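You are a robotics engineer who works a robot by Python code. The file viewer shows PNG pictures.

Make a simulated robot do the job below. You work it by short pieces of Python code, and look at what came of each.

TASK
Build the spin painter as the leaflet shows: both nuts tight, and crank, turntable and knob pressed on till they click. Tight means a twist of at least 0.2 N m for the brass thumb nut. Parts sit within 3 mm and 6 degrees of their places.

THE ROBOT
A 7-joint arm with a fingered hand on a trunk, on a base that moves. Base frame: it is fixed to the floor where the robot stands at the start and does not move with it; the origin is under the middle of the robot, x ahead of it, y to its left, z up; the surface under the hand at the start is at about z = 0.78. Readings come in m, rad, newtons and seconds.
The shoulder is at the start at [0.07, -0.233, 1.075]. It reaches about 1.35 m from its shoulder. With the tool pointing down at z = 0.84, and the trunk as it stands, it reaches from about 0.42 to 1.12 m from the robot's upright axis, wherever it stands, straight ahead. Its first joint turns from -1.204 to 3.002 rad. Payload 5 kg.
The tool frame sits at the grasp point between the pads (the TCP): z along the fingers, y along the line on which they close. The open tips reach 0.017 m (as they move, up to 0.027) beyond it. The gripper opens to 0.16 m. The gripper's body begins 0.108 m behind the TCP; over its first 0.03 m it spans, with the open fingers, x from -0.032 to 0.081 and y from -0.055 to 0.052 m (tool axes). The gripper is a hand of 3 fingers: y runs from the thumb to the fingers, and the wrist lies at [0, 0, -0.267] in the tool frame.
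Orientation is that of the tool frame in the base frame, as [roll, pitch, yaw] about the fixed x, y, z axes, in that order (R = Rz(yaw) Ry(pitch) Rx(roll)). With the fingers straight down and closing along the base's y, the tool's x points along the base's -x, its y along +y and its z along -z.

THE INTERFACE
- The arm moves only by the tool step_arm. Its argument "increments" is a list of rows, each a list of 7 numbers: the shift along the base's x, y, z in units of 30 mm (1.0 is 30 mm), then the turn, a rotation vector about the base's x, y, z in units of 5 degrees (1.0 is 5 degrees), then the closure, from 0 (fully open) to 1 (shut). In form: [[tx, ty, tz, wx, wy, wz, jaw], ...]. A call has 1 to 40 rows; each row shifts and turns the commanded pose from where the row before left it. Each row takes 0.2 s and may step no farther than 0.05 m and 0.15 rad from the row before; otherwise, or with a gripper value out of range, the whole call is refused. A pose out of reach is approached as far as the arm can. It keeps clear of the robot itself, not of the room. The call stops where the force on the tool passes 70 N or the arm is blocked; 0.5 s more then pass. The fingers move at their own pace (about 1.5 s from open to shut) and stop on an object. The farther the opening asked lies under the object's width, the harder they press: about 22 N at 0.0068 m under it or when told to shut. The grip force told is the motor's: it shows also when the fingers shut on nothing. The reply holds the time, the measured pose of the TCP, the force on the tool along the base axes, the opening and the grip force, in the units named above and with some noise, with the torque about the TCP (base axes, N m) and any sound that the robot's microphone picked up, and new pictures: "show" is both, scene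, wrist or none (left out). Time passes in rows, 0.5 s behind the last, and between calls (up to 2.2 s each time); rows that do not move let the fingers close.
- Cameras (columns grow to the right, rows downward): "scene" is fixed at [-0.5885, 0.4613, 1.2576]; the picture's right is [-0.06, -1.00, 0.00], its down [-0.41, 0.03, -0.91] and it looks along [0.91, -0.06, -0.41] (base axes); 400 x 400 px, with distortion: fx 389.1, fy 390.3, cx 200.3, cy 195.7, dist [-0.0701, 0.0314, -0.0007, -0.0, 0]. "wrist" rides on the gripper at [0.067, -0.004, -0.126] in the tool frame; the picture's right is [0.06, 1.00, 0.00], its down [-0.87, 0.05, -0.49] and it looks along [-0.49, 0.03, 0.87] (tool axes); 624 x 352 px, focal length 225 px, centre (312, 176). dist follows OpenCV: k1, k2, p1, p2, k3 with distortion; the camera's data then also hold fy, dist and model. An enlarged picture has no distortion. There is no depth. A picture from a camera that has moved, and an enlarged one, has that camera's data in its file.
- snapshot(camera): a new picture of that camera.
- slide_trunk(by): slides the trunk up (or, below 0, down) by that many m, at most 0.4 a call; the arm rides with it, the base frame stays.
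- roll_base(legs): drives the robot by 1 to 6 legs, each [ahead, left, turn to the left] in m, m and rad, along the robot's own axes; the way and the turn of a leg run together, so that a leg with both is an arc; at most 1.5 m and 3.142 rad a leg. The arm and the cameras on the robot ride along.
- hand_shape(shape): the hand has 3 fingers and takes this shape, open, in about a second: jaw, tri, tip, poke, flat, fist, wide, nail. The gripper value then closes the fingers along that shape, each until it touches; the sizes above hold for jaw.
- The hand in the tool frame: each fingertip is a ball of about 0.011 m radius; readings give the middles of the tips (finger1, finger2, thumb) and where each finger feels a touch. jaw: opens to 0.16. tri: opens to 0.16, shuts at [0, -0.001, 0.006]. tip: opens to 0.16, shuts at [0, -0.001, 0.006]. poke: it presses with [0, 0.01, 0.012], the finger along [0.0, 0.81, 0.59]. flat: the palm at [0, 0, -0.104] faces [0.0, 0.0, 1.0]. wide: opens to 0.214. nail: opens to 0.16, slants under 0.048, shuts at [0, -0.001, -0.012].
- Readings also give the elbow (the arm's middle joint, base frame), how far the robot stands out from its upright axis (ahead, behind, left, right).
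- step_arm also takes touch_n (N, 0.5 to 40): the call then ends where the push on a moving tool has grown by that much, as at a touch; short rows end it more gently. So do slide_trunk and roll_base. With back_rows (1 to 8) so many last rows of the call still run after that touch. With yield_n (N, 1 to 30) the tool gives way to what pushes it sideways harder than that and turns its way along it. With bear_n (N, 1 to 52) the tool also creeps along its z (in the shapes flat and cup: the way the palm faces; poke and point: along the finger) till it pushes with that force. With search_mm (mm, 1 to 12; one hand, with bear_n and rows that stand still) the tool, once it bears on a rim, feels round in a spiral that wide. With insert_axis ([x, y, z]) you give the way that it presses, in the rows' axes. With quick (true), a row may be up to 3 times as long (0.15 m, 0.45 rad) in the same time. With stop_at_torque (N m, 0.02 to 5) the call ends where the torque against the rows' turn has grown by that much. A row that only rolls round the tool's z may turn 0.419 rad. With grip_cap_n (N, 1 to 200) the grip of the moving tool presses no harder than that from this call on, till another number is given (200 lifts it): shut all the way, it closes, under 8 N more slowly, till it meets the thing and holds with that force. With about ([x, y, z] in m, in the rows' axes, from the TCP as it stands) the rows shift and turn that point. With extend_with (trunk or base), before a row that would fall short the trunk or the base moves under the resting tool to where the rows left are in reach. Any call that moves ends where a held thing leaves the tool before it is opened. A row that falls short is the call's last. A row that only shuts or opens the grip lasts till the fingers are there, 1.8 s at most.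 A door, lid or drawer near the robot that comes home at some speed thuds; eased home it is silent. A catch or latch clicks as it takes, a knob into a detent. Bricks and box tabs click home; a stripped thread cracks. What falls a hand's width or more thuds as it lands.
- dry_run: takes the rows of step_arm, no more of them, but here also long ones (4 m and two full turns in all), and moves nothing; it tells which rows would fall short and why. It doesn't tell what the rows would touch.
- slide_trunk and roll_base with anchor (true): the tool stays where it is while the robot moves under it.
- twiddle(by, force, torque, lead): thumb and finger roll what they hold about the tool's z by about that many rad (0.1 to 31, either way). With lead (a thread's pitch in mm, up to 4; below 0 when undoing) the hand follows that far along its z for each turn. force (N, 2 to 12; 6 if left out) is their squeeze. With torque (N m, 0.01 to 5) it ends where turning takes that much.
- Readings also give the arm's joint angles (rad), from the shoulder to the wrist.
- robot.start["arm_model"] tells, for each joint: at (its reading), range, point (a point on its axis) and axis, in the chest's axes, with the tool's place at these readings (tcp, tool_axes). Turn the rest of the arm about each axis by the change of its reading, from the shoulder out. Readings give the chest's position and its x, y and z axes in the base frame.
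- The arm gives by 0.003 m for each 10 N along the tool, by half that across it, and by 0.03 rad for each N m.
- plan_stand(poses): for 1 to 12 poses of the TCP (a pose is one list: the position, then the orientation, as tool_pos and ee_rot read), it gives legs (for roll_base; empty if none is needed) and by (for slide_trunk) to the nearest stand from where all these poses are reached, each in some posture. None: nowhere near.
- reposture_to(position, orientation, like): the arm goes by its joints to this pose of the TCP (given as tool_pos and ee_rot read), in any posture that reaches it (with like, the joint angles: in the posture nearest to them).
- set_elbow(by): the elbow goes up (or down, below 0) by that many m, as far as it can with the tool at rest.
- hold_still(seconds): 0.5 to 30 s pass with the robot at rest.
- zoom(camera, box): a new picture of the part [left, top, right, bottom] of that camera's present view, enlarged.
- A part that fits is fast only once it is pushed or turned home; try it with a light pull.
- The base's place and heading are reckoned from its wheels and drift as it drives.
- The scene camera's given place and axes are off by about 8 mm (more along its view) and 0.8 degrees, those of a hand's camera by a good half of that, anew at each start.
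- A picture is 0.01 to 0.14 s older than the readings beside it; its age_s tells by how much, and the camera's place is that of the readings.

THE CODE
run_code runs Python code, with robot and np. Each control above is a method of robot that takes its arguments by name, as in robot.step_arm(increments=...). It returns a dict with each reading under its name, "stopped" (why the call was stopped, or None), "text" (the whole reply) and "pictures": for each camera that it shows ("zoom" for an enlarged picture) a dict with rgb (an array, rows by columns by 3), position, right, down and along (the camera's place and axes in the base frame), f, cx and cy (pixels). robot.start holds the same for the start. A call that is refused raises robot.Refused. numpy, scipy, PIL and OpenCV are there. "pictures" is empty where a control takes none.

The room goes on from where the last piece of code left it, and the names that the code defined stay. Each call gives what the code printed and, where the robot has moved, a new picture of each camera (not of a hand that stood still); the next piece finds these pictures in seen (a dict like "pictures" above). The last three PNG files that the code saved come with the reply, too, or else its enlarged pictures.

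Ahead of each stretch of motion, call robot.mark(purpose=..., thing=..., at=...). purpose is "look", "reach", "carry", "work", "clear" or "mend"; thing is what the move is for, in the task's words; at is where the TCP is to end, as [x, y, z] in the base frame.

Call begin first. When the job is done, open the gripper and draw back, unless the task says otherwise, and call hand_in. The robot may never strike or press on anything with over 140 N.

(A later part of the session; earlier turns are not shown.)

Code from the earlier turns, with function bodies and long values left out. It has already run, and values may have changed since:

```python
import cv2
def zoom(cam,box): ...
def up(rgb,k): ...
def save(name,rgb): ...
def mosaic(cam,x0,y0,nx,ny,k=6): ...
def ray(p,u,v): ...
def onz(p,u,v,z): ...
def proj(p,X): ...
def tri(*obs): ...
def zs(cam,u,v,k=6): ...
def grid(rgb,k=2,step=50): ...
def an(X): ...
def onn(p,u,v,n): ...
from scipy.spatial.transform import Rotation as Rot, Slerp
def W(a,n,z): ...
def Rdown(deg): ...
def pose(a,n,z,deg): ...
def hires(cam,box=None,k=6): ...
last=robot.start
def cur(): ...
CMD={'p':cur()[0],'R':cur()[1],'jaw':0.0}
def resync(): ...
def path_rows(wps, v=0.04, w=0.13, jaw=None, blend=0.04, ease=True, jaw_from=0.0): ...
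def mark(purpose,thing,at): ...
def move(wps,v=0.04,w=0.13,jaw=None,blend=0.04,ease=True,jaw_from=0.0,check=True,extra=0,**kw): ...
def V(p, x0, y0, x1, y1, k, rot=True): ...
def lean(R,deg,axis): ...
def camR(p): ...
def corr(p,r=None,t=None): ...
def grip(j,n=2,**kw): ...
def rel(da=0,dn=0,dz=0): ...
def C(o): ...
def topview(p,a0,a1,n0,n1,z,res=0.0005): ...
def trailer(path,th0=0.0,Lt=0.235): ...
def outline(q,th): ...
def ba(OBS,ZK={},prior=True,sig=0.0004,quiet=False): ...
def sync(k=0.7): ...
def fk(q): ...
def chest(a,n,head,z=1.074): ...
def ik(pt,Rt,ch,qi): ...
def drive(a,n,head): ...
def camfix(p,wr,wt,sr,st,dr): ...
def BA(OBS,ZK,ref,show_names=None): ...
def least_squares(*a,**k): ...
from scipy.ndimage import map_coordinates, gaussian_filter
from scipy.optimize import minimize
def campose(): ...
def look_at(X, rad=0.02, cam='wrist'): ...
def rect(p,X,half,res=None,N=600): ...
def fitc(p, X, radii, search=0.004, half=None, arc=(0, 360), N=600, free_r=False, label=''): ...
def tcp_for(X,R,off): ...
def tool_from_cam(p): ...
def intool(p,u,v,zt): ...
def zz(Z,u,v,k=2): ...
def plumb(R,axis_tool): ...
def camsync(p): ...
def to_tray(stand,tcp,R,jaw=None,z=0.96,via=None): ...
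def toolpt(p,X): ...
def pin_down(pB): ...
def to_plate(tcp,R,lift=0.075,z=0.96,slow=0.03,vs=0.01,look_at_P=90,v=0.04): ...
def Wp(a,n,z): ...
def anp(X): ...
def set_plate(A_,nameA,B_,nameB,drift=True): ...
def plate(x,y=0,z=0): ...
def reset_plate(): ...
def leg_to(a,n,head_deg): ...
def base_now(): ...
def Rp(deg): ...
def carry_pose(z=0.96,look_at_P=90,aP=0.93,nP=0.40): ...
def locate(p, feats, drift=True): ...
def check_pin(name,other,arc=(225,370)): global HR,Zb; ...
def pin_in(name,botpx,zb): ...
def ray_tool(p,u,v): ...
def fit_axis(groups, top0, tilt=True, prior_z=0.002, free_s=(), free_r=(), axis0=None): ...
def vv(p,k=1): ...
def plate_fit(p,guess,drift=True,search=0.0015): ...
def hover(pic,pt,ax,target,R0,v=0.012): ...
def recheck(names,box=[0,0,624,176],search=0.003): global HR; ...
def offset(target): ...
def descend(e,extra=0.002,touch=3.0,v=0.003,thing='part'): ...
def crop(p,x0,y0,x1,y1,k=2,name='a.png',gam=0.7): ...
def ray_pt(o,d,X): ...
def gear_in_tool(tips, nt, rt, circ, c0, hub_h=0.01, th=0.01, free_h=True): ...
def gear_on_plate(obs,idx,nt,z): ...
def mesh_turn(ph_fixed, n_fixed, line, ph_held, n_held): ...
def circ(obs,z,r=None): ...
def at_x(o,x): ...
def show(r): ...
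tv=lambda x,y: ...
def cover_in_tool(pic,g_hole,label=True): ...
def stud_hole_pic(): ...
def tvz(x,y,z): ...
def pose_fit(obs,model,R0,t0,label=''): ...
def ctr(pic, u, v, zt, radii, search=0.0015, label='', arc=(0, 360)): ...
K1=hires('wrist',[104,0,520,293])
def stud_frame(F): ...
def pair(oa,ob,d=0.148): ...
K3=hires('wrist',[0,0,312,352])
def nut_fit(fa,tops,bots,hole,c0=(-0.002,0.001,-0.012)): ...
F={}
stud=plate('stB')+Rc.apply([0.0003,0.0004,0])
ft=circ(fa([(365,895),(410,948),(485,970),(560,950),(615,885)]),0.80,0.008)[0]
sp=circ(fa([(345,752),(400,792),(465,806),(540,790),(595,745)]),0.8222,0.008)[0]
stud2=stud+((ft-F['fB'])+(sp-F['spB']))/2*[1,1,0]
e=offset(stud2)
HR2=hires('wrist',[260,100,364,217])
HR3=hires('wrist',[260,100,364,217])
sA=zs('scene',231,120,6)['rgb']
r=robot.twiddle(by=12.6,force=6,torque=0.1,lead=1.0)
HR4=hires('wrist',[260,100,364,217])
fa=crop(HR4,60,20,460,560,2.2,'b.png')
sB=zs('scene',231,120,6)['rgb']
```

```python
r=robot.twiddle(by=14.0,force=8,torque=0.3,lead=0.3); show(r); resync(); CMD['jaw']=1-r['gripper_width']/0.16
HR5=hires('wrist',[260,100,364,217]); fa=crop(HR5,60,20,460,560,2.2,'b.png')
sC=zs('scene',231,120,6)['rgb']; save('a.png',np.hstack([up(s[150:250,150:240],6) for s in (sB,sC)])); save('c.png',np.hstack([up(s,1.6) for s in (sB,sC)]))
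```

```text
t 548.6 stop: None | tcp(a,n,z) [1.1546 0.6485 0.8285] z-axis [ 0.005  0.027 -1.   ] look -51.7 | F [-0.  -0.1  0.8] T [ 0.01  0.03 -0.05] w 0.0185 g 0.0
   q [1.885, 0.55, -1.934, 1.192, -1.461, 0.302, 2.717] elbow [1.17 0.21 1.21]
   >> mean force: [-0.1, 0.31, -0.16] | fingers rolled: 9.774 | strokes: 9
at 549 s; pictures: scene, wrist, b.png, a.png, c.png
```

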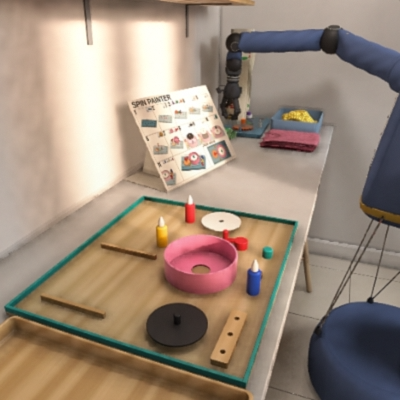

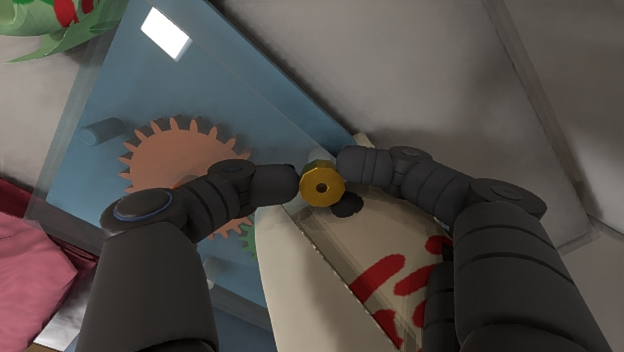

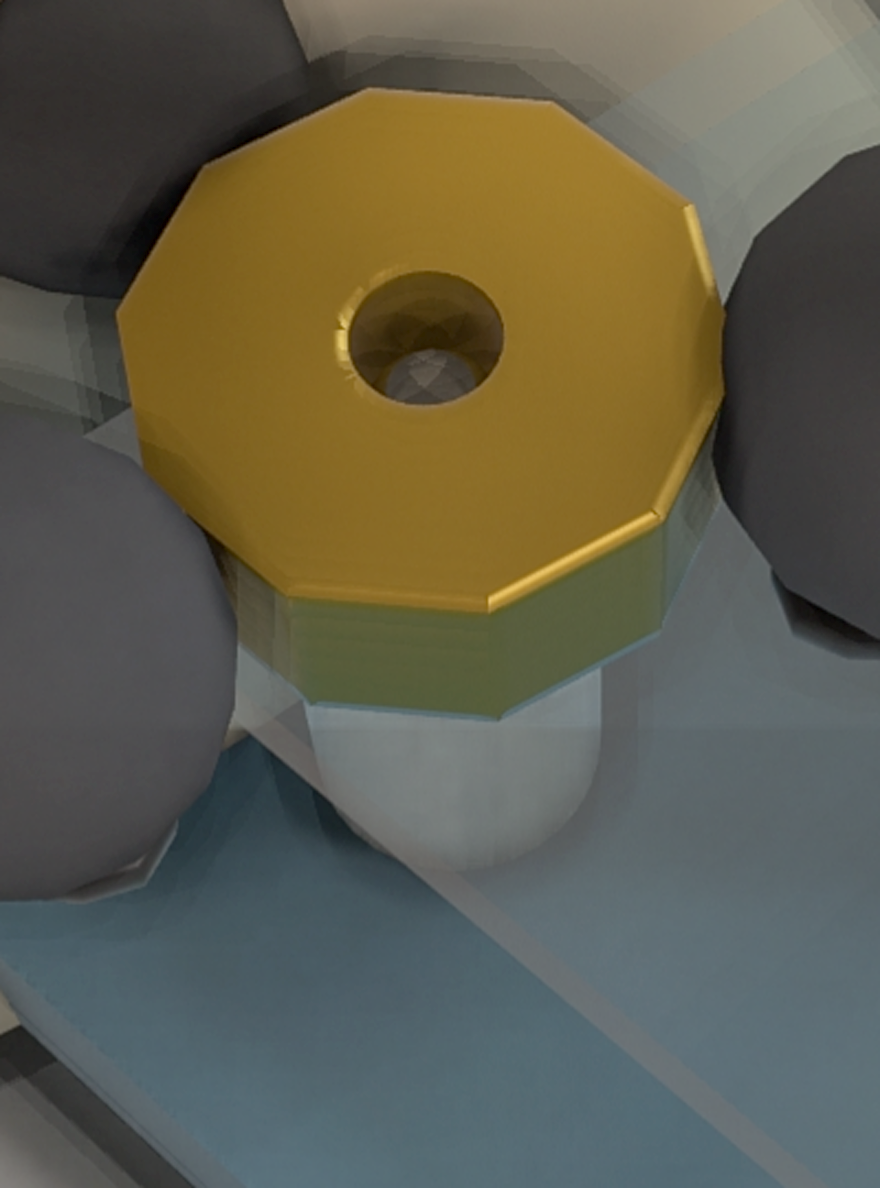

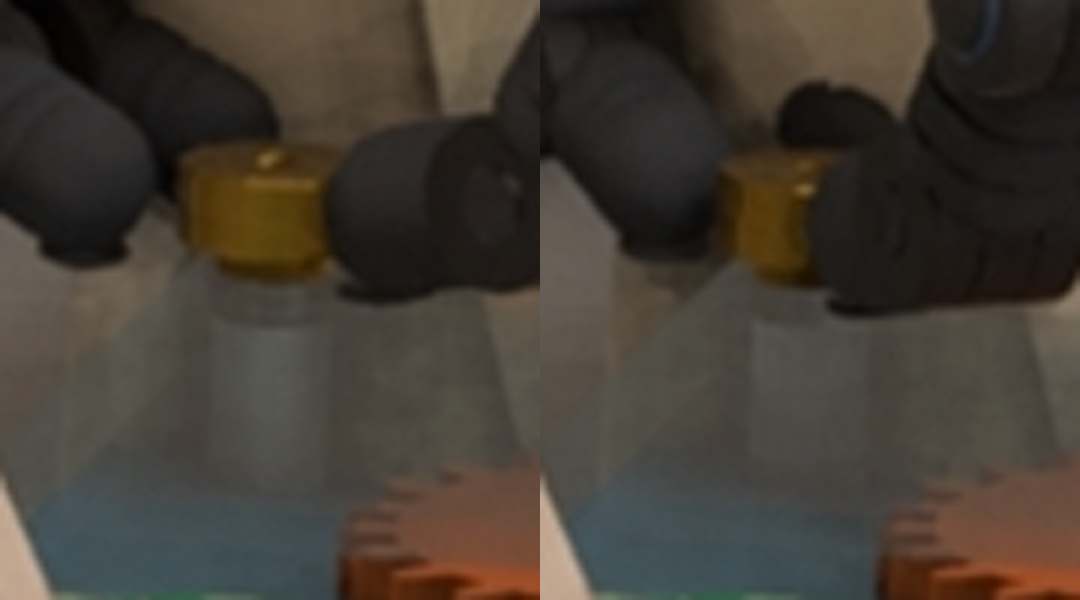

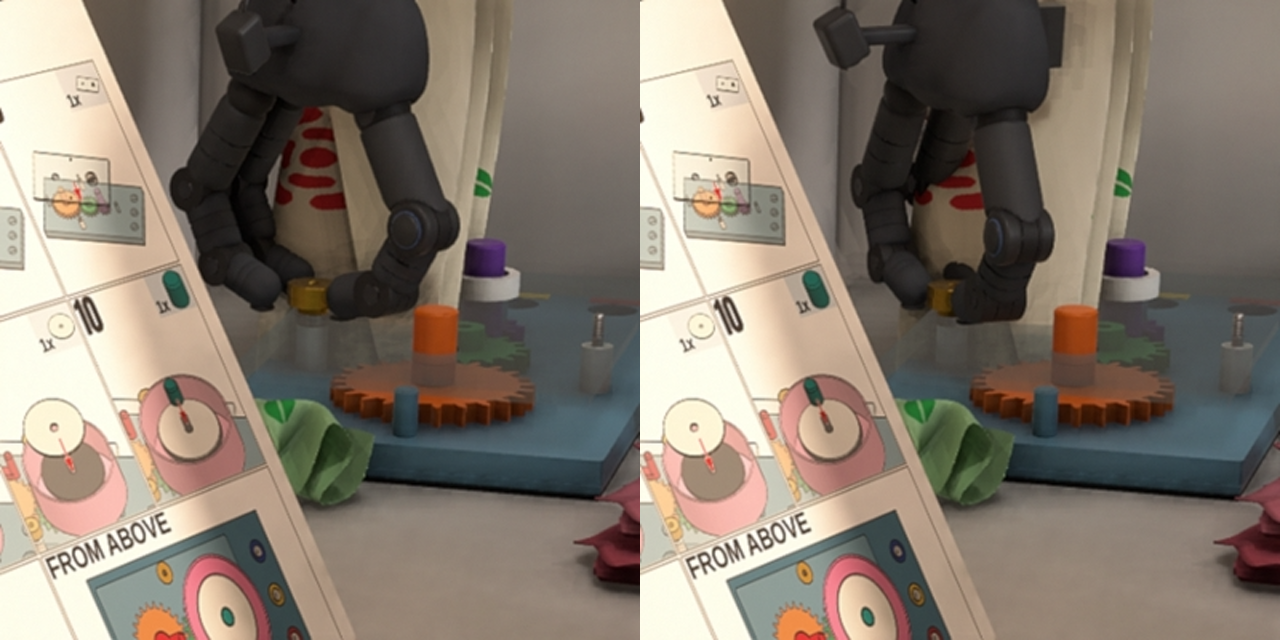

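```python
print(r['text']); print({k:v for k,v in r.items() if k not in ('text','pictures')})
save('a.png',up(sC,1.5))
```

```text
t: 548.6
tool_pos: [1.3196, 0.1113, 0.8285]
ee_rot: [3.121, -0.018, 1.812]
ft_force: [-0.1, -0.1, 0.8]
mean force: [-0.1, 0.31, -0.16]
ft_torque: [0.02, 0.02, -0.05]
gripper_width: 0.0185
grasp_force: 0.0
shape: nail
fingertips: [[0.0154, 0.0179, -0.0121], [-0.0145, 0.0191, -0.013], [-0.0002, -0.0223, -0.0136]]
joint angles: [1.885, 0.55, -1.934, 1.192, -1.461, 0.302, 2.717]
elbow: [1.1525, -0.2979, 1.2114]
trunk travel left (down, up): [-0.462, 0.478]
robot x, y, heading: [0.4143, -0.326, 0.773]
stands out: [1.038, 0.28, 0.28, 0.598]
chest position: [0.4208, -0.3227, 1.0695]
chest axes: [[0.7167, 0.6974, -0.0054], [-0.6974, 0.7167, 0.0039], [0.0066, 0.001, 1.0]]
fingers rolled: 9.774
strokes: 9
{'stopped': None, 't': 548.6, 'tool_pos': [1.3196, 0.1113, 0.8285], 'ee_rot': [3.121, -0.018, 1.812], 'ft_force': [-0.1, -0.1, 0.8], 'mean force': [-0.1, 0.31, -0.16], 'ft_torque': [0.02, 0.02, -0.05], 'gripper_width': 0.0185, 'grasp_force': 0.0, 'shape': 'nail', 'fingertips': [[0.0154, 0.0179, -0.0121], [-0.0145, 0.0191, -0.013], [-0.0002, -0.0223, -0.0136]], 'joint angles': [1.885, 0.55, -1.934, 1.192, -1.461, 0.302, 2.717], 'elbow': [1.1525, -0.2979, 1.2114], 'trunk travel left (down, up)': [-0.462, 0.478], 'robot x, y, heading': [0.4143, -0.326, 0.773], 'stands out': [1.038, 0.28, 0.28, 0.598], 'chest position': [0.4208, -0.3227, 1.0695], 'chest axes': [[0.7167, 0.6974, -0.0054], [-0.6974, 0.7167, 0.0039], [0.0066, 0.001, 1.0]], 'fingers rolled': 9.774, 'strokes': 9}
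at 549 s; pictures: a.png
```

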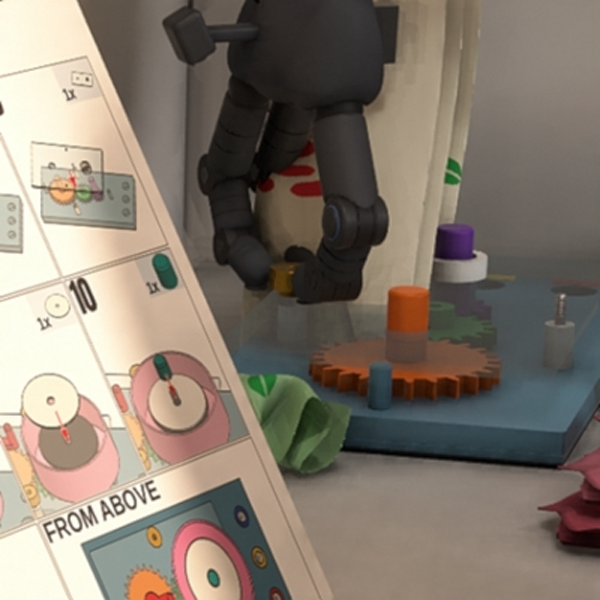

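```python
def nut_world(pic,fa,tops,z):
    c,ph=gear_on_plate([fa([p])[0] for p in tops.values()],[-i for i in tops],10,z); return c,np.degrees(ph)%36
tops={0:(370,89),-1:(203,167),-2:(117,320),-4:(288,598),-5:(489,612),-6:(662,517),-7:(724,385),-8:(693,204),-9:(552,102)}
for z in (0.842,0.844,0.846): c,ph0=nut_world(HR5,fa,tops,z)
nut_c,ph0=nut_world(HR5,fa,tops,0.8445); print('in tool',toolpt(HR5,nut_c).round(4),'phase',ph0)
def spin(axis_pt,deg,step=0.12,jaw=None,dz=0.0,pre=0,**kw):
    # turn the hand about the upright line through axis_pt; deg>0 is clockwise seen from above
    n=max(1,int(np.ceil(abs(np.radians(deg))/step))); j=CMD['jaw'] if jaw is None else jaw
    p,R=CMD['p'].copy(),CMD['R']; dR=Rot.from_euler('z',-np.radians(deg)/n); rows=[[0,0,0,0,0,0,j]]*pre; c=np.array(axis_pt)*[1,1,0]
    for i in range(n):
        q=c+dR.apply(p-c)+[0,0,dz/n]; rows.append([float(x) for x in np.r_[(q-p)/0.03,dR.as_rotvec()/np.radians(5),j]]); p=q; R=dR*R
    r=show(robot.step_arm(increments=rows,**kw)); CMD['jaw']=j
    if r['stopped']: resync()
    else: CMD['p'],CMD['R']=p,R
    return r
CMD['p'],CMD['R']=tool_from_cam(HR5)
mark('work','brass thumb nut',CMD['p'])
r=spin(nut_c,-72,0.15,jaw=0.84)
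r=grip(1.0,2,grip_cap_n=25); print(last['fingertips'])
T0=hires('wrist',[260,100,364,217])
r=spin(nut_c,50,0.03,stop_at_torque=0.3)
T1=hires('wrist',[260,100,364,217]); crop(T0,60,20,460,460,2,'a.png'); fa=crop(T1,60,20,460,460,2,'b.png')
```

```text
centre [1.1571 0.6489 0.842 ] r 0.0135 phase(base) -60.8 res mm [0.2  0.16 0.27 0.17 0.19 0.33 1.07 0.25 0.26]
  centre [1.1562 0.6497 0.844 ] r 0.0133 phase(base) -60.8 res mm [0.2  0.15 0.26 0.16 0.18 0.32 1.05 0.24 0.25]
  centre [1.1553 0.6505 0.846 ] r 0.0130 phase(base) -60.8 res mm [0.19 0.15 0.26 0.16 0.18 0.32 1.03 0.24 0.25]
  centre [1.156  0.6499 0.8445] r 0.0132 phase(base) -60.8 res mm [0.2  0.15 0.26 0.16 0.18 0.32 1.05 0.24 0.25]
in tool [ 0.0014  0.0023 -0.0173] phase 11.220171315180274
t 550.8 stop: None | tcp(a,n,z) [1.1571 0.6507 0.8285] z-axis [-0.024  0.01  -1.   ] look 20.3 | F [ 0.1  0.3 -0.9] T [ 0.    0.01 -0.02] w 0.0245 g 0.0
   q [2.032, 0.473, -2.29, 1.223, -1.218, 0.562, 1.55] elbow [1.14 0.21 1.28]
   >> joints allow a turn about the tool's z of: [1.571, -4.712]
t 551.9 stop: None | tcp(a,n,z) [1.1569 0.6495 0.8274] z-axis [-0.024  0.011 -1.   ] look 20.1 | F [ 1.8 -1.   0.5] T [0.03 0.03 0.  ] w 0.0166 g 14.9
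   q [2.032, 0.473, -2.29, 1.223, -1.218, 0.562, 1.553] elbow [1.14 0.21 1.28]
   >> mean force: [0.35, -0.79, 0.53] | touch: [[0.0106, 0.011, -0.0122], [-0.0084, 0.0095, -0.0131], [0.0032, -0.0123, -0.0141]] | joints allow a turn about the tool's z of: [1.571, -4.712]
[[0.0146, 0.0175, -0.0126], [-0.0144, 0.0145, -0.0123], [0.0, -0.0208, -0.0141]]
t 558.2 stop: None | tcp(a,n,z) [1.1567 0.6478 0.8271] z-axis [-0.008  0.028 -1.   ] look -29.7 | F [ 6.3 -4.7  1.4] T [ 0.02  0.04 -0.01] w 0.0128 g 22.1
   q [1.972, 0.522, -2.131, 1.229, -1.325, 0.436, 2.388] elbow [1.16 0.2  1.25]
   >> touch: [[0.0122, 0.0108, -0.0124], [-0.0079, 0.0105, -0.0119], [0.002, -0.0125, -0.0135]] | joints allow a turn about the tool's z of: [0.524, -5.585]
at 558 s; pictures: scene, wrist, a.png, b.png
```

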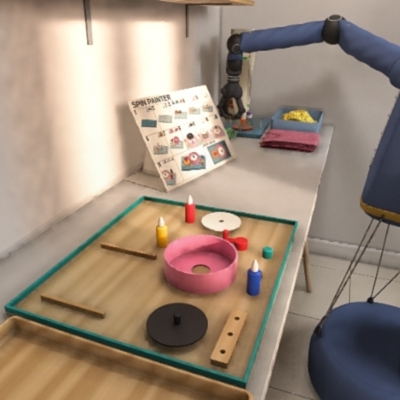

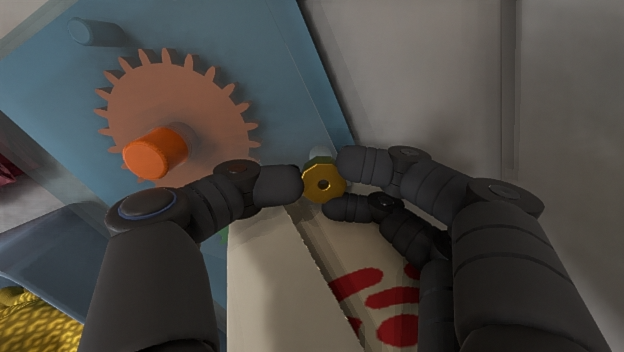

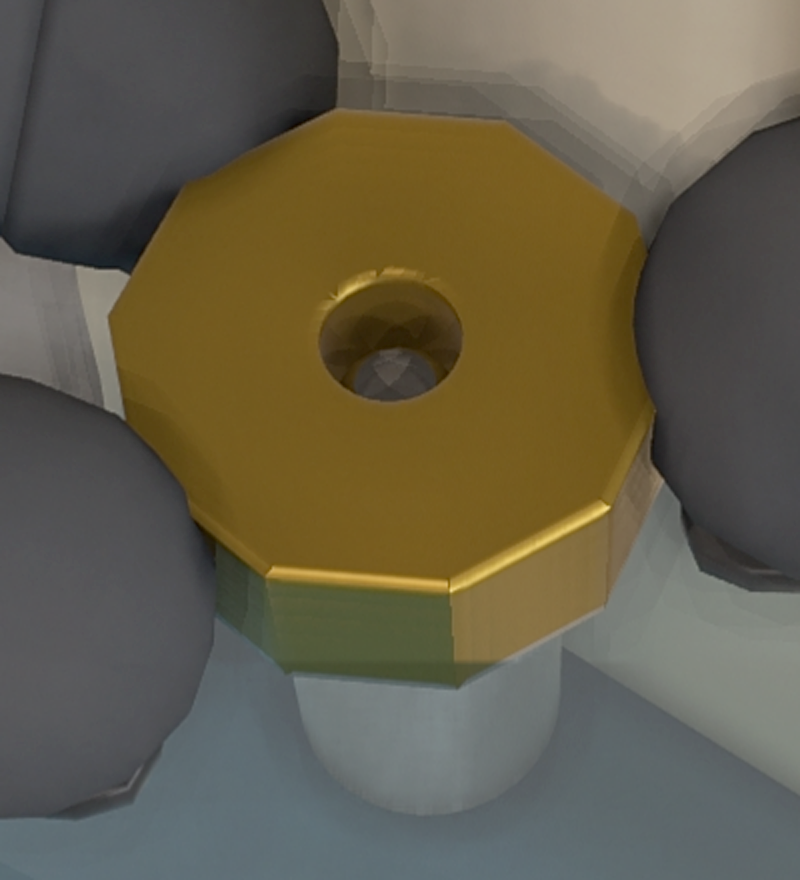

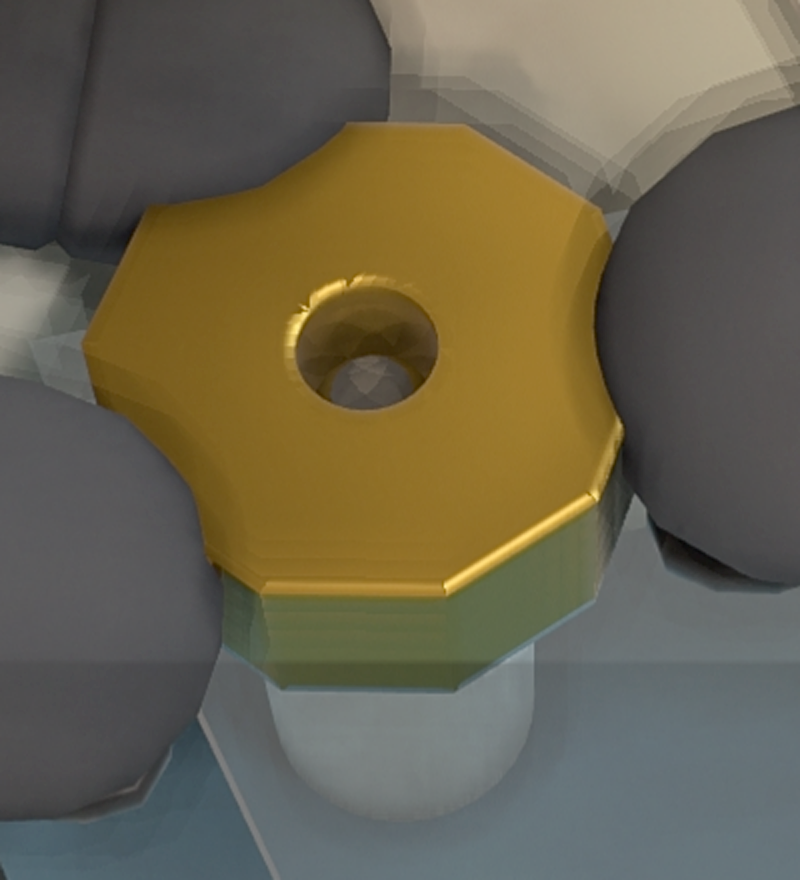

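```python
def nut_auto(pic,z0=0.842,name='a.png'):
    # top decagon (corner radius 13.5 mm) and hole, level; solves x,y,z,phase from edges
    q=corr(pic); g=gaussian_filter(np.log(pic['rgb'].astype(float)+15),(1.2,1.2,0)); gy,gx=np.gradient(g,axis=(0,1)); cap=np.percentile(np.sqrt((gx**2+gy**2).sum(2)),97)
    tc,Rc=tool_from_cam(pic); X0=tc+Rc.apply([0,0.002,0]); X0[2]=z0
    im=pic['rgb'].astype(float); 
    def pts(x):
        a=x[3]+np.arange(11)*np.pi/5; Cn=np.c_[np.cos(a),np.sin(a)]*0.0135; t=np.linspace(0.1,0.9,8)[:,None]
        P=np.vstack([Cn[i]*(1-t)+Cn[i+1]*t for i in range(10)]); Nn=np.repeat(np.c_[np.cos(a[:10]+np.pi/10),np.sin(a[:10]+np.pi/10)],8,0)
        b=np.linspace(0,2*np.pi,40,endpoint=False); H=np.c_[np.cos(b),np.sin(b)]; P=np.vstack([P,H*0.00345]); Nn=np.vstack([Nn,H])
        X=np.c_[P,np.zeros(len(P))]+x[:3]; uv=proj(q,X); d=proj(q,X+np.c_[Nn,np.zeros(len(P))]*0.0005)-uv; return uv,d/np.linalg.norm(d,axis=1)[:,None]
    def sc(x):
        uv,d=pts(x); e=np.stack([map_coordinates(gx[...,c],uv[:,::-1].T,order=1)*d[:,0]+map_coordinates(gy[...,c],uv[:,::-1].T,order=1)*d[:,1] for c in range(3)],1)
        return np.tanh(np.linalg.norm(e,axis=1)/cap).mean()
    H,_=fitc(pic,X0,[0.00345],0.004,N=200,label='hole'); o=q['position']
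    at=lambda z:o+(H-o)*(z-o[2])/(H[2]-o[2])
    best=max((sc(np.r_[at(z),ph]),z,ph) for z in z0+np.arange(-0.005,0.0051,0.001) for ph in np.radians(np.arange(0,36,2)))
    x0=np.r_[at(best[1])*1000,np.degrees(best[2])]; un=lambda x:np.r_[x[:3]/1000,np.radians(x[3])]
    s=minimize(lambda x:-sc(un(x)),x0,method='Nelder-Mead',options=dict(initial_simplex=np.vstack([x0,x0+np.diag([.2,.2,.5,1])])))
    x=un(s.x); o=pic['rgb'].copy()
    for u,v in pts(x)[0]: cv2.circle(o,(int(round(u)),int(round(v))),1,(0,255,255),-1)
    save(name,o[::-1,::-1]); print('  nut',an(x[:3]),'tool mm',(toolpt(pic,x[:3])*1000).round(1),'phase %.1f score %.2f'%((np.degrees(x[3]))%36,-s.fun)); return x[:3],np.degrees(x[3])%36
for P in (HR5,T0,T1): nut_c,ph=nut_auto(P)
CMD['p'],CMD['R']=tool_from_cam(T1)
grip(0.84,1)
T2=hires('wrist',[260,100,364,217]); nut_c,ph=nut_auto(T2); save('c.png',np.hstack([up(s,1.6) for s in (sC,zs('scene',231,120,6)['rgb'])]))
```

```text
fit hole [1.1572 0.6487 0.842 ] off mm [ 0.6 -0.3] score 0.95 r x1.000
  nut [1.1569 0.649  0.8428] tool mm [  0.2   2.5 -15.6] phase 11.1 score 0.91
  fit hole [1.1558 0.6503 0.842 ] off mm [-1.5 -0.8] score 0.78 r x1.000
  nut [1.1558 0.6504 0.8418] tool mm [  1.9   2.1 -15.4] phase 12.3 score 0.81
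  fit hole [1.1566 0.651  0.842 ] off mm [-1.8  2. ] score 0.79 r x1.000
  nut [1.1573 0.6508 0.8406] tool mm [  2.1   3.3 -14.9] phase 0.8 score 0.72
t 560.7 stop: None | tcp(a,n,z) [1.1577 0.6478 0.8276] z-axis [-0.009  0.027 -1.   ] look -29.6 | F [0.2 0.1 0.6] T [-0.01 -0.    0.03] w 0.0259 g 0.0
   q [1.972, 0.522, -2.133, 1.225, -1.326, 0.438, 2.382] elbow [1.16 0.2  1.25]
   >> mean force: [-0.32, -0.75, -0.16] | joints allow a turn about the tool's z of: [0.698, -5.585]
  fit hole [1.1558 0.6495 0.842 ] off mm [-2.2  1.6] score 0.85 r x1.000
  nut [1.156  0.6495 0.8415] tool mm [  2.8   2.6 -14.9] phase 1.1 score 0.87
at 561 s; pictures: scene, wrist, a.png, c.png
```

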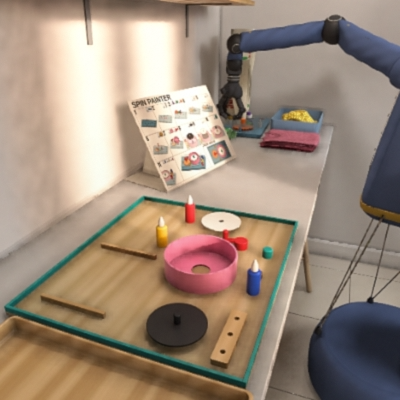

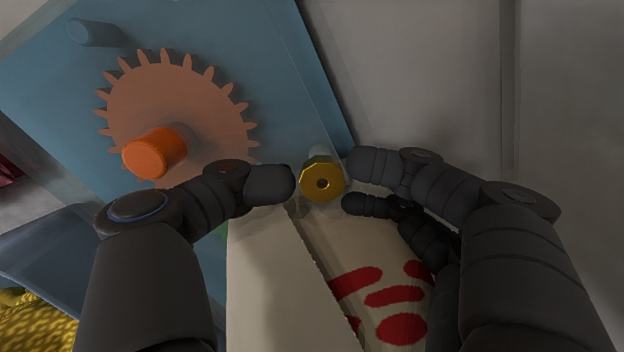

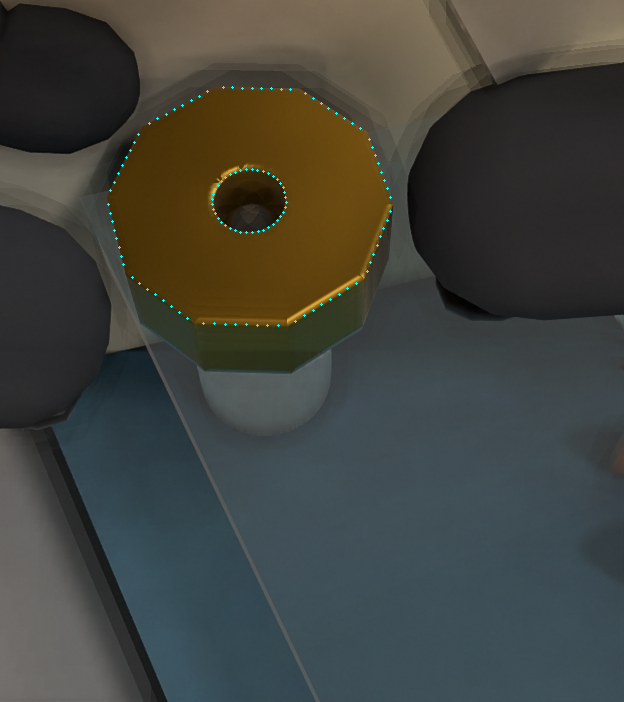

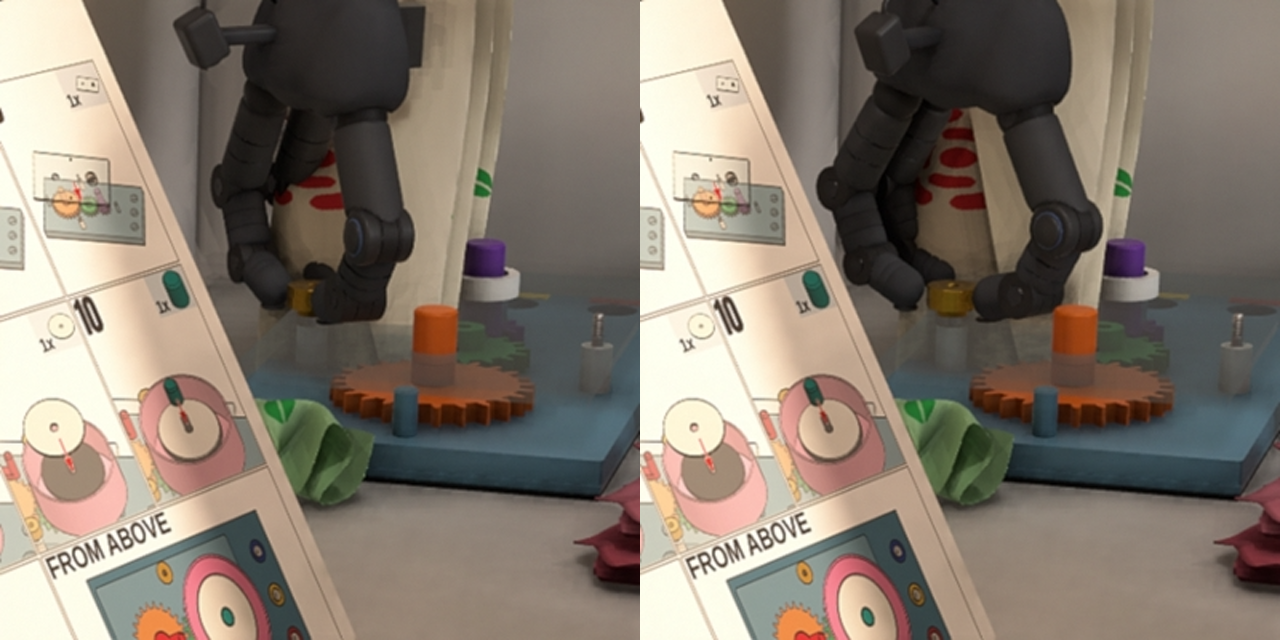

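```python
def spin(axis_pt,deg,step=0.12,jaw=None,dz=0.0,pre=0,centre=None,**kw):
    # turn the hand about the upright line through axis_pt; deg>0 is clockwise seen from above
    n=max(1,int(np.ceil(abs(np.radians(deg))/step))); j=CMD['jaw'] if jaw is None else jaw
    p,R=CMD['p'].copy(),CMD['R']; dR=Rot.from_euler('z',-np.radians(deg)/n); rows=[[0,0,0,0,0,0,j]]*pre; c=np.array(axis_pt)*[1,1,0]
    sh=np.zeros(3) if centre is None else (np.array(axis_pt)-(p+R.apply(centre)))*[1,1,0]
    for i in range(n):
        q=c+dR.apply(p+(sh if i==0 else 0)-c)+[0,0,dz/n]; rows.append([float(x) for x in np.r_[(q-p)/0.03,dR.as_rotvec()/np.radians(5),j]]); p=q; R=dR*R
    r=show(robot.step_arm(increments=rows,**kw)); CMD['jaw']=j
    if r['stopped']: resync()
    else: CMD['p'],CMD['R']=p,R
    return r
NC=np.array([0,0.002,-0.015])
CMD['p'],CMD['R']=tool_from_cam(T2); CMD['R']=Rdown(-29.6)*Rot.from_rotvec([np.radians(-1.5),0,0])
r=spin(nut_c,-150,0.148,centre=NC,dz=0.0005)
r=grip(1.0,1,grip_cap_n=8); print(last['fingertips'])
r=spin(nut_c,170,0.09,stop_at_torque=0.09)
T3=hires('wrist',[260,100,364,217]); nut_c2,ph=nut_auto(T3)
```

```text
t 564.8 stop: None | tcp(a,n,z) [1.1544 0.6517 0.8271] z-axis [-0.01  -0.023 -1.   ] look 120.4 | F [ 0.4  0.4 -0.3] T [ 0.05 -0.02  0.  ] w 0.0261 g 0.1
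   q [2.035, 0.431, -2.328, 1.189, -1.234, 0.6, -0.211] elbow [1.13 0.23 1.28]
   >> joints allow a turn about the tool's z of: [3.316, -2.793]
t 565.7 stop: None | tcp(a,n,z) [1.1546 0.6521 0.8269] z-axis [-0.008 -0.025 -1.   ] look 120.2 | F [-1.5  0.1  0.8] T [ 0.03 -0.05  0.02] w 0.0169 g 5.0
   q [2.035, 0.431, -2.328, 1.19, -1.234, 0.599, -0.206] elbow [1.13 0.23 1.28]
   >> mean force: [-0.13, -0.06, -0.19] | touch: [-, [-0.0089, 0.008, -0.0108], -] | joints allow a turn about the tool's z of: [3.316, -2.793]
[[0.0149, 0.0206, -0.0109], [-0.0146, 0.0142, -0.0105], [0.0002, -0.0241, -0.0132]]
t 573.4 stop: stopped in row 33: the torque grew by the amount asked; the commanded pose is now the measured one | tcp(a,n,z) [1.1554 0.6492 0.8267] z-axis [-0.001  0.028 -1.   ] look -49.4 | F [-0.2 -2.9  0.1] T [ 0.04 -0.04  0.1 ] w 0.0141 g 8.1
   q [1.969, 0.522, -2.126, 1.23, -1.326, 0.424, 2.731] elbow [1.16 0.2  1.25]
   >> touch: [[0.0098, 0.0112, -0.0119], [-0.0087, 0.0082, -0.0103], [0.0019, -0.012, -0.0137]] | joints allow a turn about the tool's z of: [0.349, -5.934] | stopped in row 33: the torque grew by the amount asked; the commanded pose is now the measured one
  fit hole [1.1553 0.6504 0.842 ] off mm [-1.3  0.9] score 0.87 r x1.000
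  nut [1.1554 0.6504 0.842 ] tool mm [  1.9   1.8 -15.3] phase 17.2 score 0.81
at 573 s; pictures: scene, wrist, a.png
```

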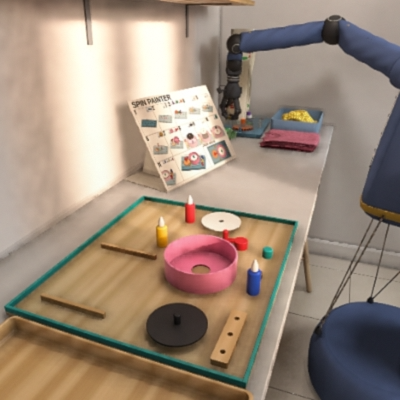

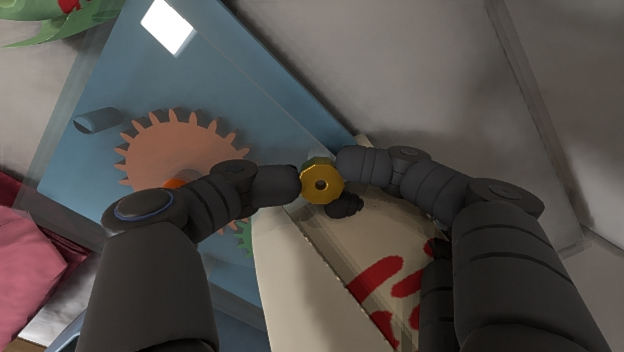

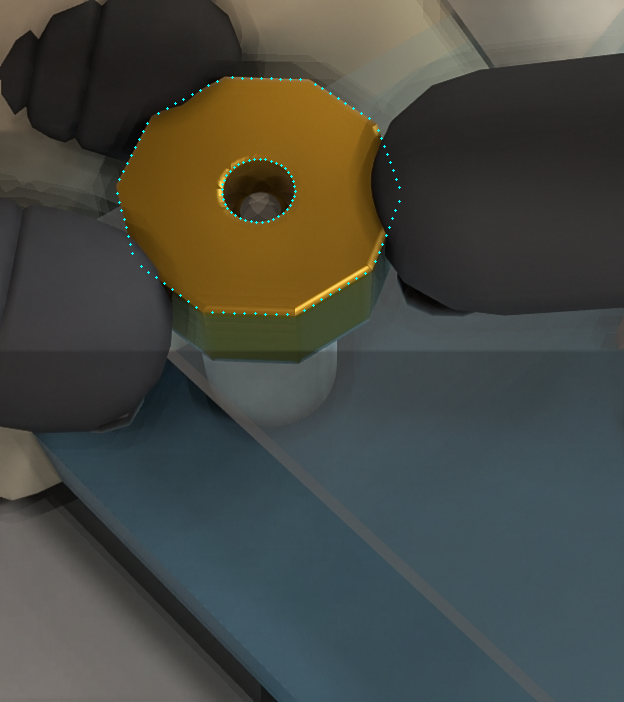

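```python
grip(0.84,1)
T4=hires('wrist',[260,100,364,217]); nut_c,ph=nut_auto(T4); CMD['p'],CMD['R']=tool_from_cam(T4)
r=spin(nut_c,-80,0.148,centre=NC+[-0.0005,0,0],dz=0.0005)
T5=hires('wrist',[260,100,364,217]); nut_c,ph5=nut_auto(T5); CMD['p'],CMD['R']=tool_from_cam(T5)
t=toolpt(T5,nut_c)
if abs(t[0])>0.0007 or abs(t[1]-0.002)>0.001:
    r=move([(CMD['p']+CMD['R'].apply([t[0],t[1]-0.002,0])*[1,1,0],None)],v=0.003,ease=False,check=False)
r=grip(1.0,5,grip_cap_n=25); print(last['fingertips'])
T6=hires('wrist',[260,100,364,217]); nut_c6,ph6=nut_auto(T6,name='b.png')
```

```text
t 574.5 stop: None | tcp(a,n,z) [1.1557 0.649  0.8266] z-axis [-0.001  0.028 -1.   ] look -49.4 | F [-0.4  0.8  0.1] T [-0.02 -0.02  0.  ] w 0.0248 g 0.1
   q [1.969, 0.52, -2.126, 1.227, -1.328, 0.426, 2.731] elbow [1.16 0.21 1.25]
   >> mean force: [-0.29, -1.18, 0.29] | joints allow a turn about the tool's z of: [0.349, -5.934]
  fit hole [1.1556 0.6511 0.842 ] off mm [-0.9  0.1] score 0.91 r x1.000
  nut [1.1553 0.6513 0.8427] tool mm [  1.4   1.6 -15.5] phase 17.4 score 0.89
t 577.0 stop: None | tcp(a,n,z) [1.1555 0.6485 0.8269] z-axis [-0.029  0.003 -1.   ] look 30.8 | F [ 0.6 -0.7 -0.7] T [-0.03  0.01  0.01] w 0.0251 g 0.1
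   q [2.037, 0.468, -2.306, 1.225, -1.206, 0.579, 1.372] elbow [1.14 0.21 1.28]
   >> joints allow a turn about the tool's z of: [1.745, -4.538]
  fit hole [1.1543 0.6508 0.842 ] off mm [0.2 0.7] score 0.77 r x1.000
  nut [1.1542 0.6507 0.8422] tool mm [ -0.    2.8 -14.7] phase 17.2 score 0.89
t 579.3 stop: None | tcp(a,n,z) [1.1555 0.6493 0.8281] z-axis [-0.031  0.004 -0.999] look 30.7 | F [-1.  -2.8 -0.1] T [-0.    0.01 -0.03] w 0.0152 g 22.2
   q [2.035, 0.468, -2.306, 1.225, -1.206, 0.578, 1.377] elbow [1.14 0.21 1.28]
   >> mean force: [0.01, -0.86, 0.11] | touch: [[0.0103, 0.0113, -0.012], [-0.009, 0.0127, -0.012], [-0.0004, -0.0118, -0.0133]] | joints allow a turn about the tool's z of: [1.745, -4.538]
[[0.0152, 0.0175, -0.012], [-0.0153, 0.0171, -0.0121], [0.0002, -0.0199, -0.0136]]
  fit hole [1.1545 0.6515 0.842 ] off mm [-0.3  0.8] score 0.78 r x1.000
  nut [1.1544 0.6515 0.842 ] tool mm [  0.2   3.1 -15.8] phase 17.2 score 0.76
at 579 s; pictures: scene, wrist, a.png, b.png
```

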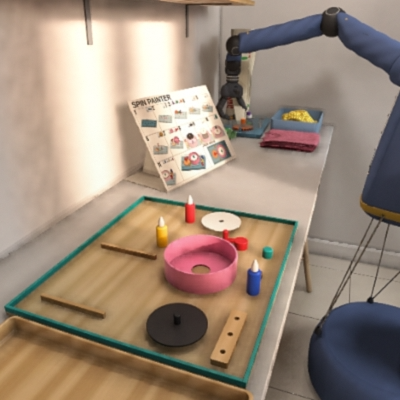

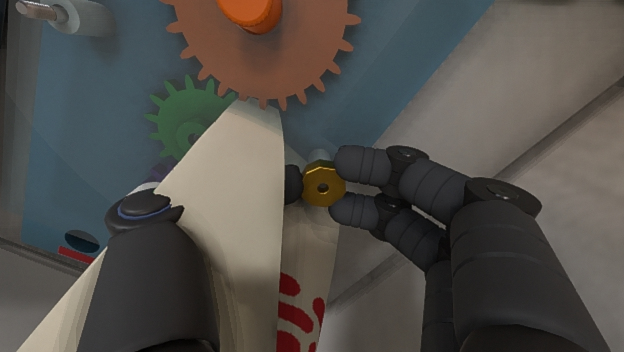

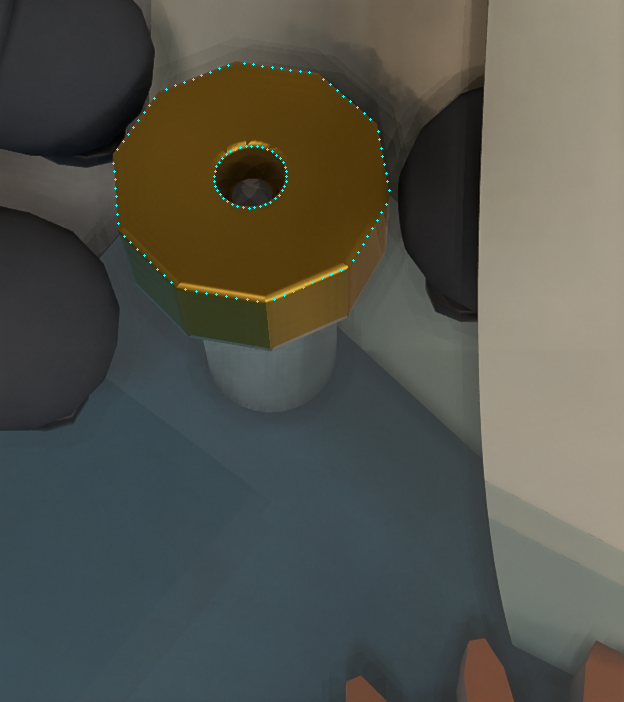

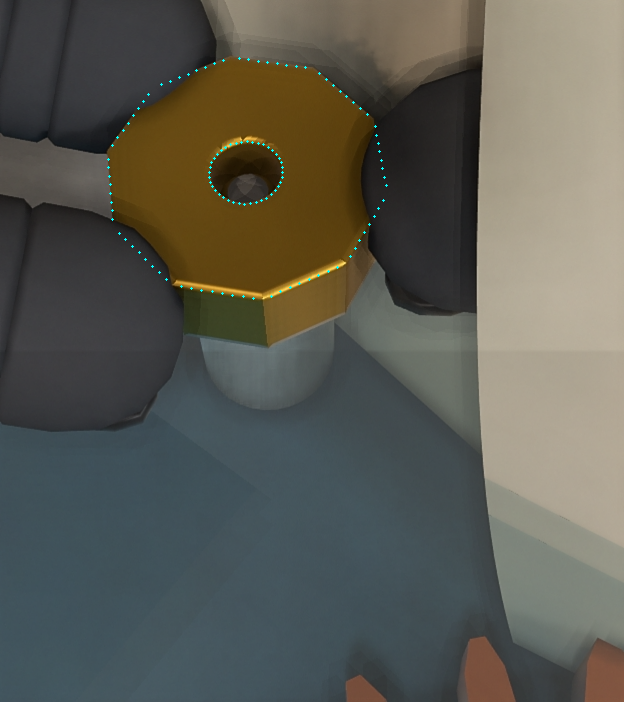

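```python
CMD['p'],CMD['R']=tool_from_cam(T6)
r=spin(nut_c6,70,0.031,stop_at_torque=0.3)
T7=hires('wrist',[260,100,364,217]); nut_c7,ph7=nut_auto(T7)
r=show(robot.hold_still(seconds=0.5))
save('c.png',np.hstack([up(s,1.6) for s in (sC,zs('scene',231,120,6)['rgb'])]))
```

```text
t 590.0 stop: stopped in row 39: the torque grew by the amount asked; the commanded pose is now the measured one | tcp(a,n,z) [1.1508 0.6492 0.8271] z-axis [-0.009  0.023 -1.   ] look -34.6 | F [ 1.4  0.4 -0.4] T [-0.05 -0.04  0.25] w 0.0135 g 22.4
   q [1.958, 0.522, -2.101, 1.22, -1.349, 0.422, 2.466] elbow [1.16 0.21 1.24]
   >> touch: [[0.0092, 0.009, -0.0133], [-0.0109, 0.0122, -0.0125], [0.0009, -0.0101, -0.0136]] | joints allow a turn about the tool's z of: [0.524, -5.585] | stopped in row 39: the torque grew by the amount asked; the commanded pose is now the measured one
  fit hole [1.1562 0.6506 0.842 ] off mm [2.6 0.5] score 0.77 r x1.000
  nut [1.1563 0.6506 0.8419] tool mm [ -1.6   4.2 -15.1] phase 17.4 score 0.71
t 590.5 stop: None | tcp(a,n,z) [1.1508 0.6492 0.8271] z-axis [-0.01   0.023 -1.   ] look -34.6 | F [ 1.4  0.8 -0.8] T [-0.04 -0.02  0.28] w 0.0135 g 22.0
   q [1.958, 0.522, -2.101, 1.22, -1.349, 0.422, 2.466] elbow [1.16 0.21 1.24]
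   >> mean force: [2.27, 0.22, -0.23] | touch: [[0.0093, 0.0091, -0.0127], [-0.0109, 0.0113, -0.0115], [0.0017, -0.0103, -0.014]]
at 591 s; pictures: scene, wrist, a.png, c.png
```

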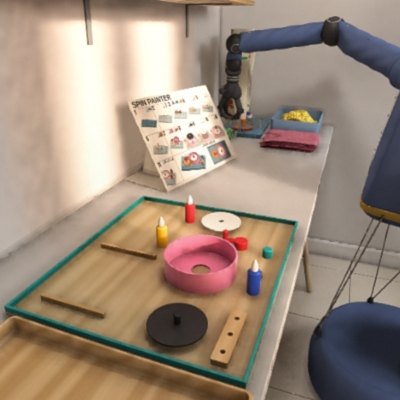

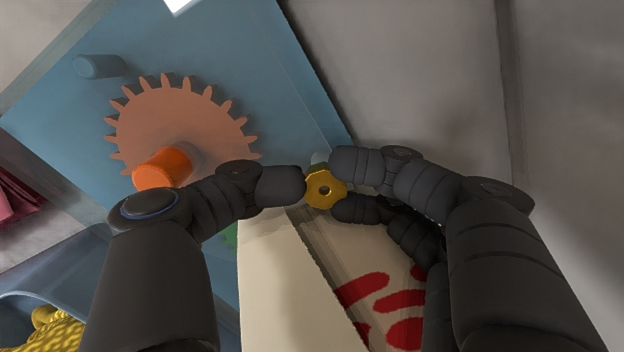

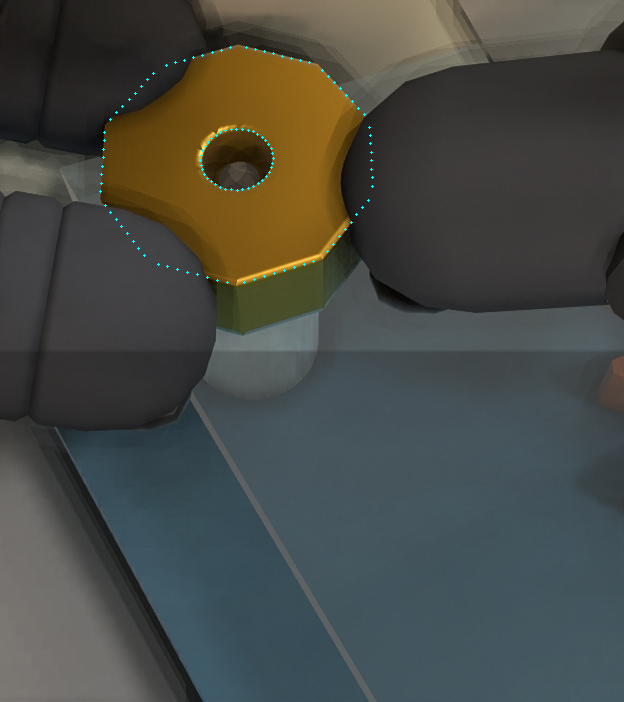

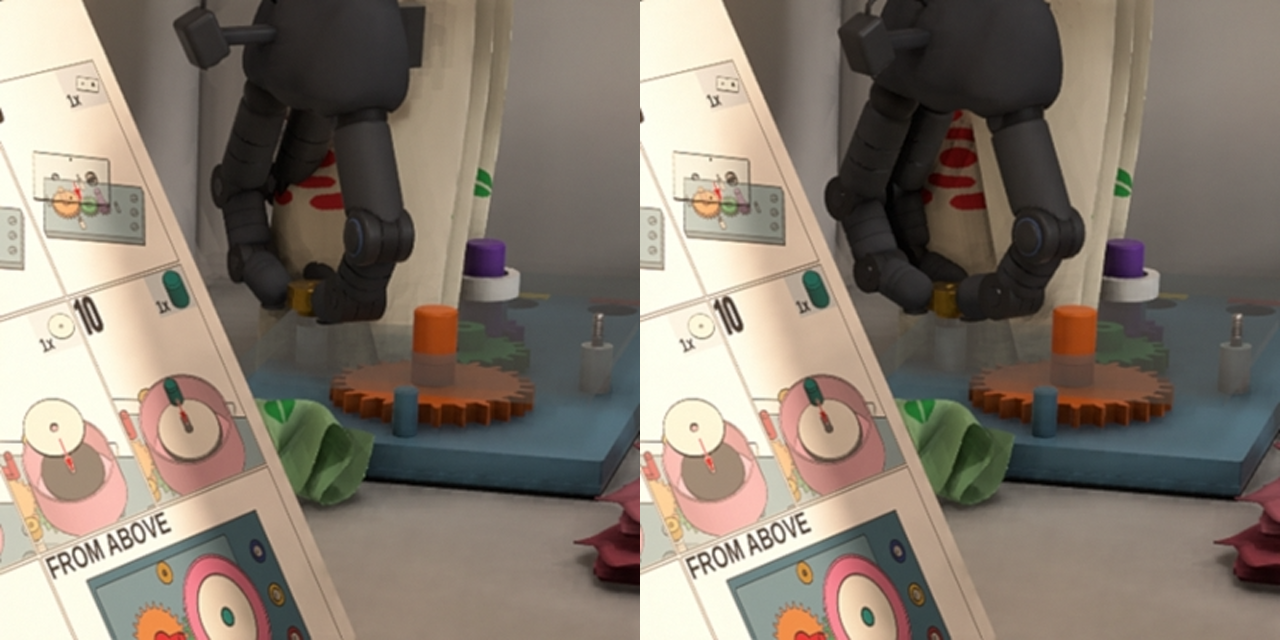

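```python
resync(); mark('clear','brass thumb nut',rel(0,0,0.06)); grip(0.83,1)
T8=hires('wrist',[260,100,364,217]); nut_auto(T8,name='b.png')
save('a.png',cv2.resize((255*(K3['rgb']/255.)**0.7).astype(np.uint8),None,fx=0.55,fy=0.55,interpolation=cv2.INTER_AREA))
save('c.png',cv2.resize((255*(K1['rgb'][:,:1250]/255.)**0.7).astype(np.uint8),None,fx=0.55,fy=0.55,interpolation=cv2.INTER_AREA))
```

```text
t 592.4 stop: None | tcp(a,n,z) [1.1509 0.6467 0.828 ] z-axis [-0.009  0.024 -1.   ] look -35.0 | F [ 0.4 -0.7  0. ] T [ 0.01 -0.03 -0.03] w 0.0277 g 0.0
   q [1.957, 0.524, -2.1, 1.222, -1.349, 0.421, 2.475] elbow [1.16 0.21 1.24]
   >> mean force: [0.7, 0.02, 0.08] | touch: [-, [-0.0208, 0.0178, -0.0009], -] | joints allow a turn about the tool's z of: [0.524, -5.585]
  fit hole [1.156  0.6516 0.842 ] off mm [2.4 1.2] score 0.82 r x1.000
  nut [1.1561 0.6516 0.8418] tool mm [ -1.1   4.6 -15.8] phase 18.2 score 0.92
at 592 s; pictures: scene, wrist, b.png, a.png, c.png
```

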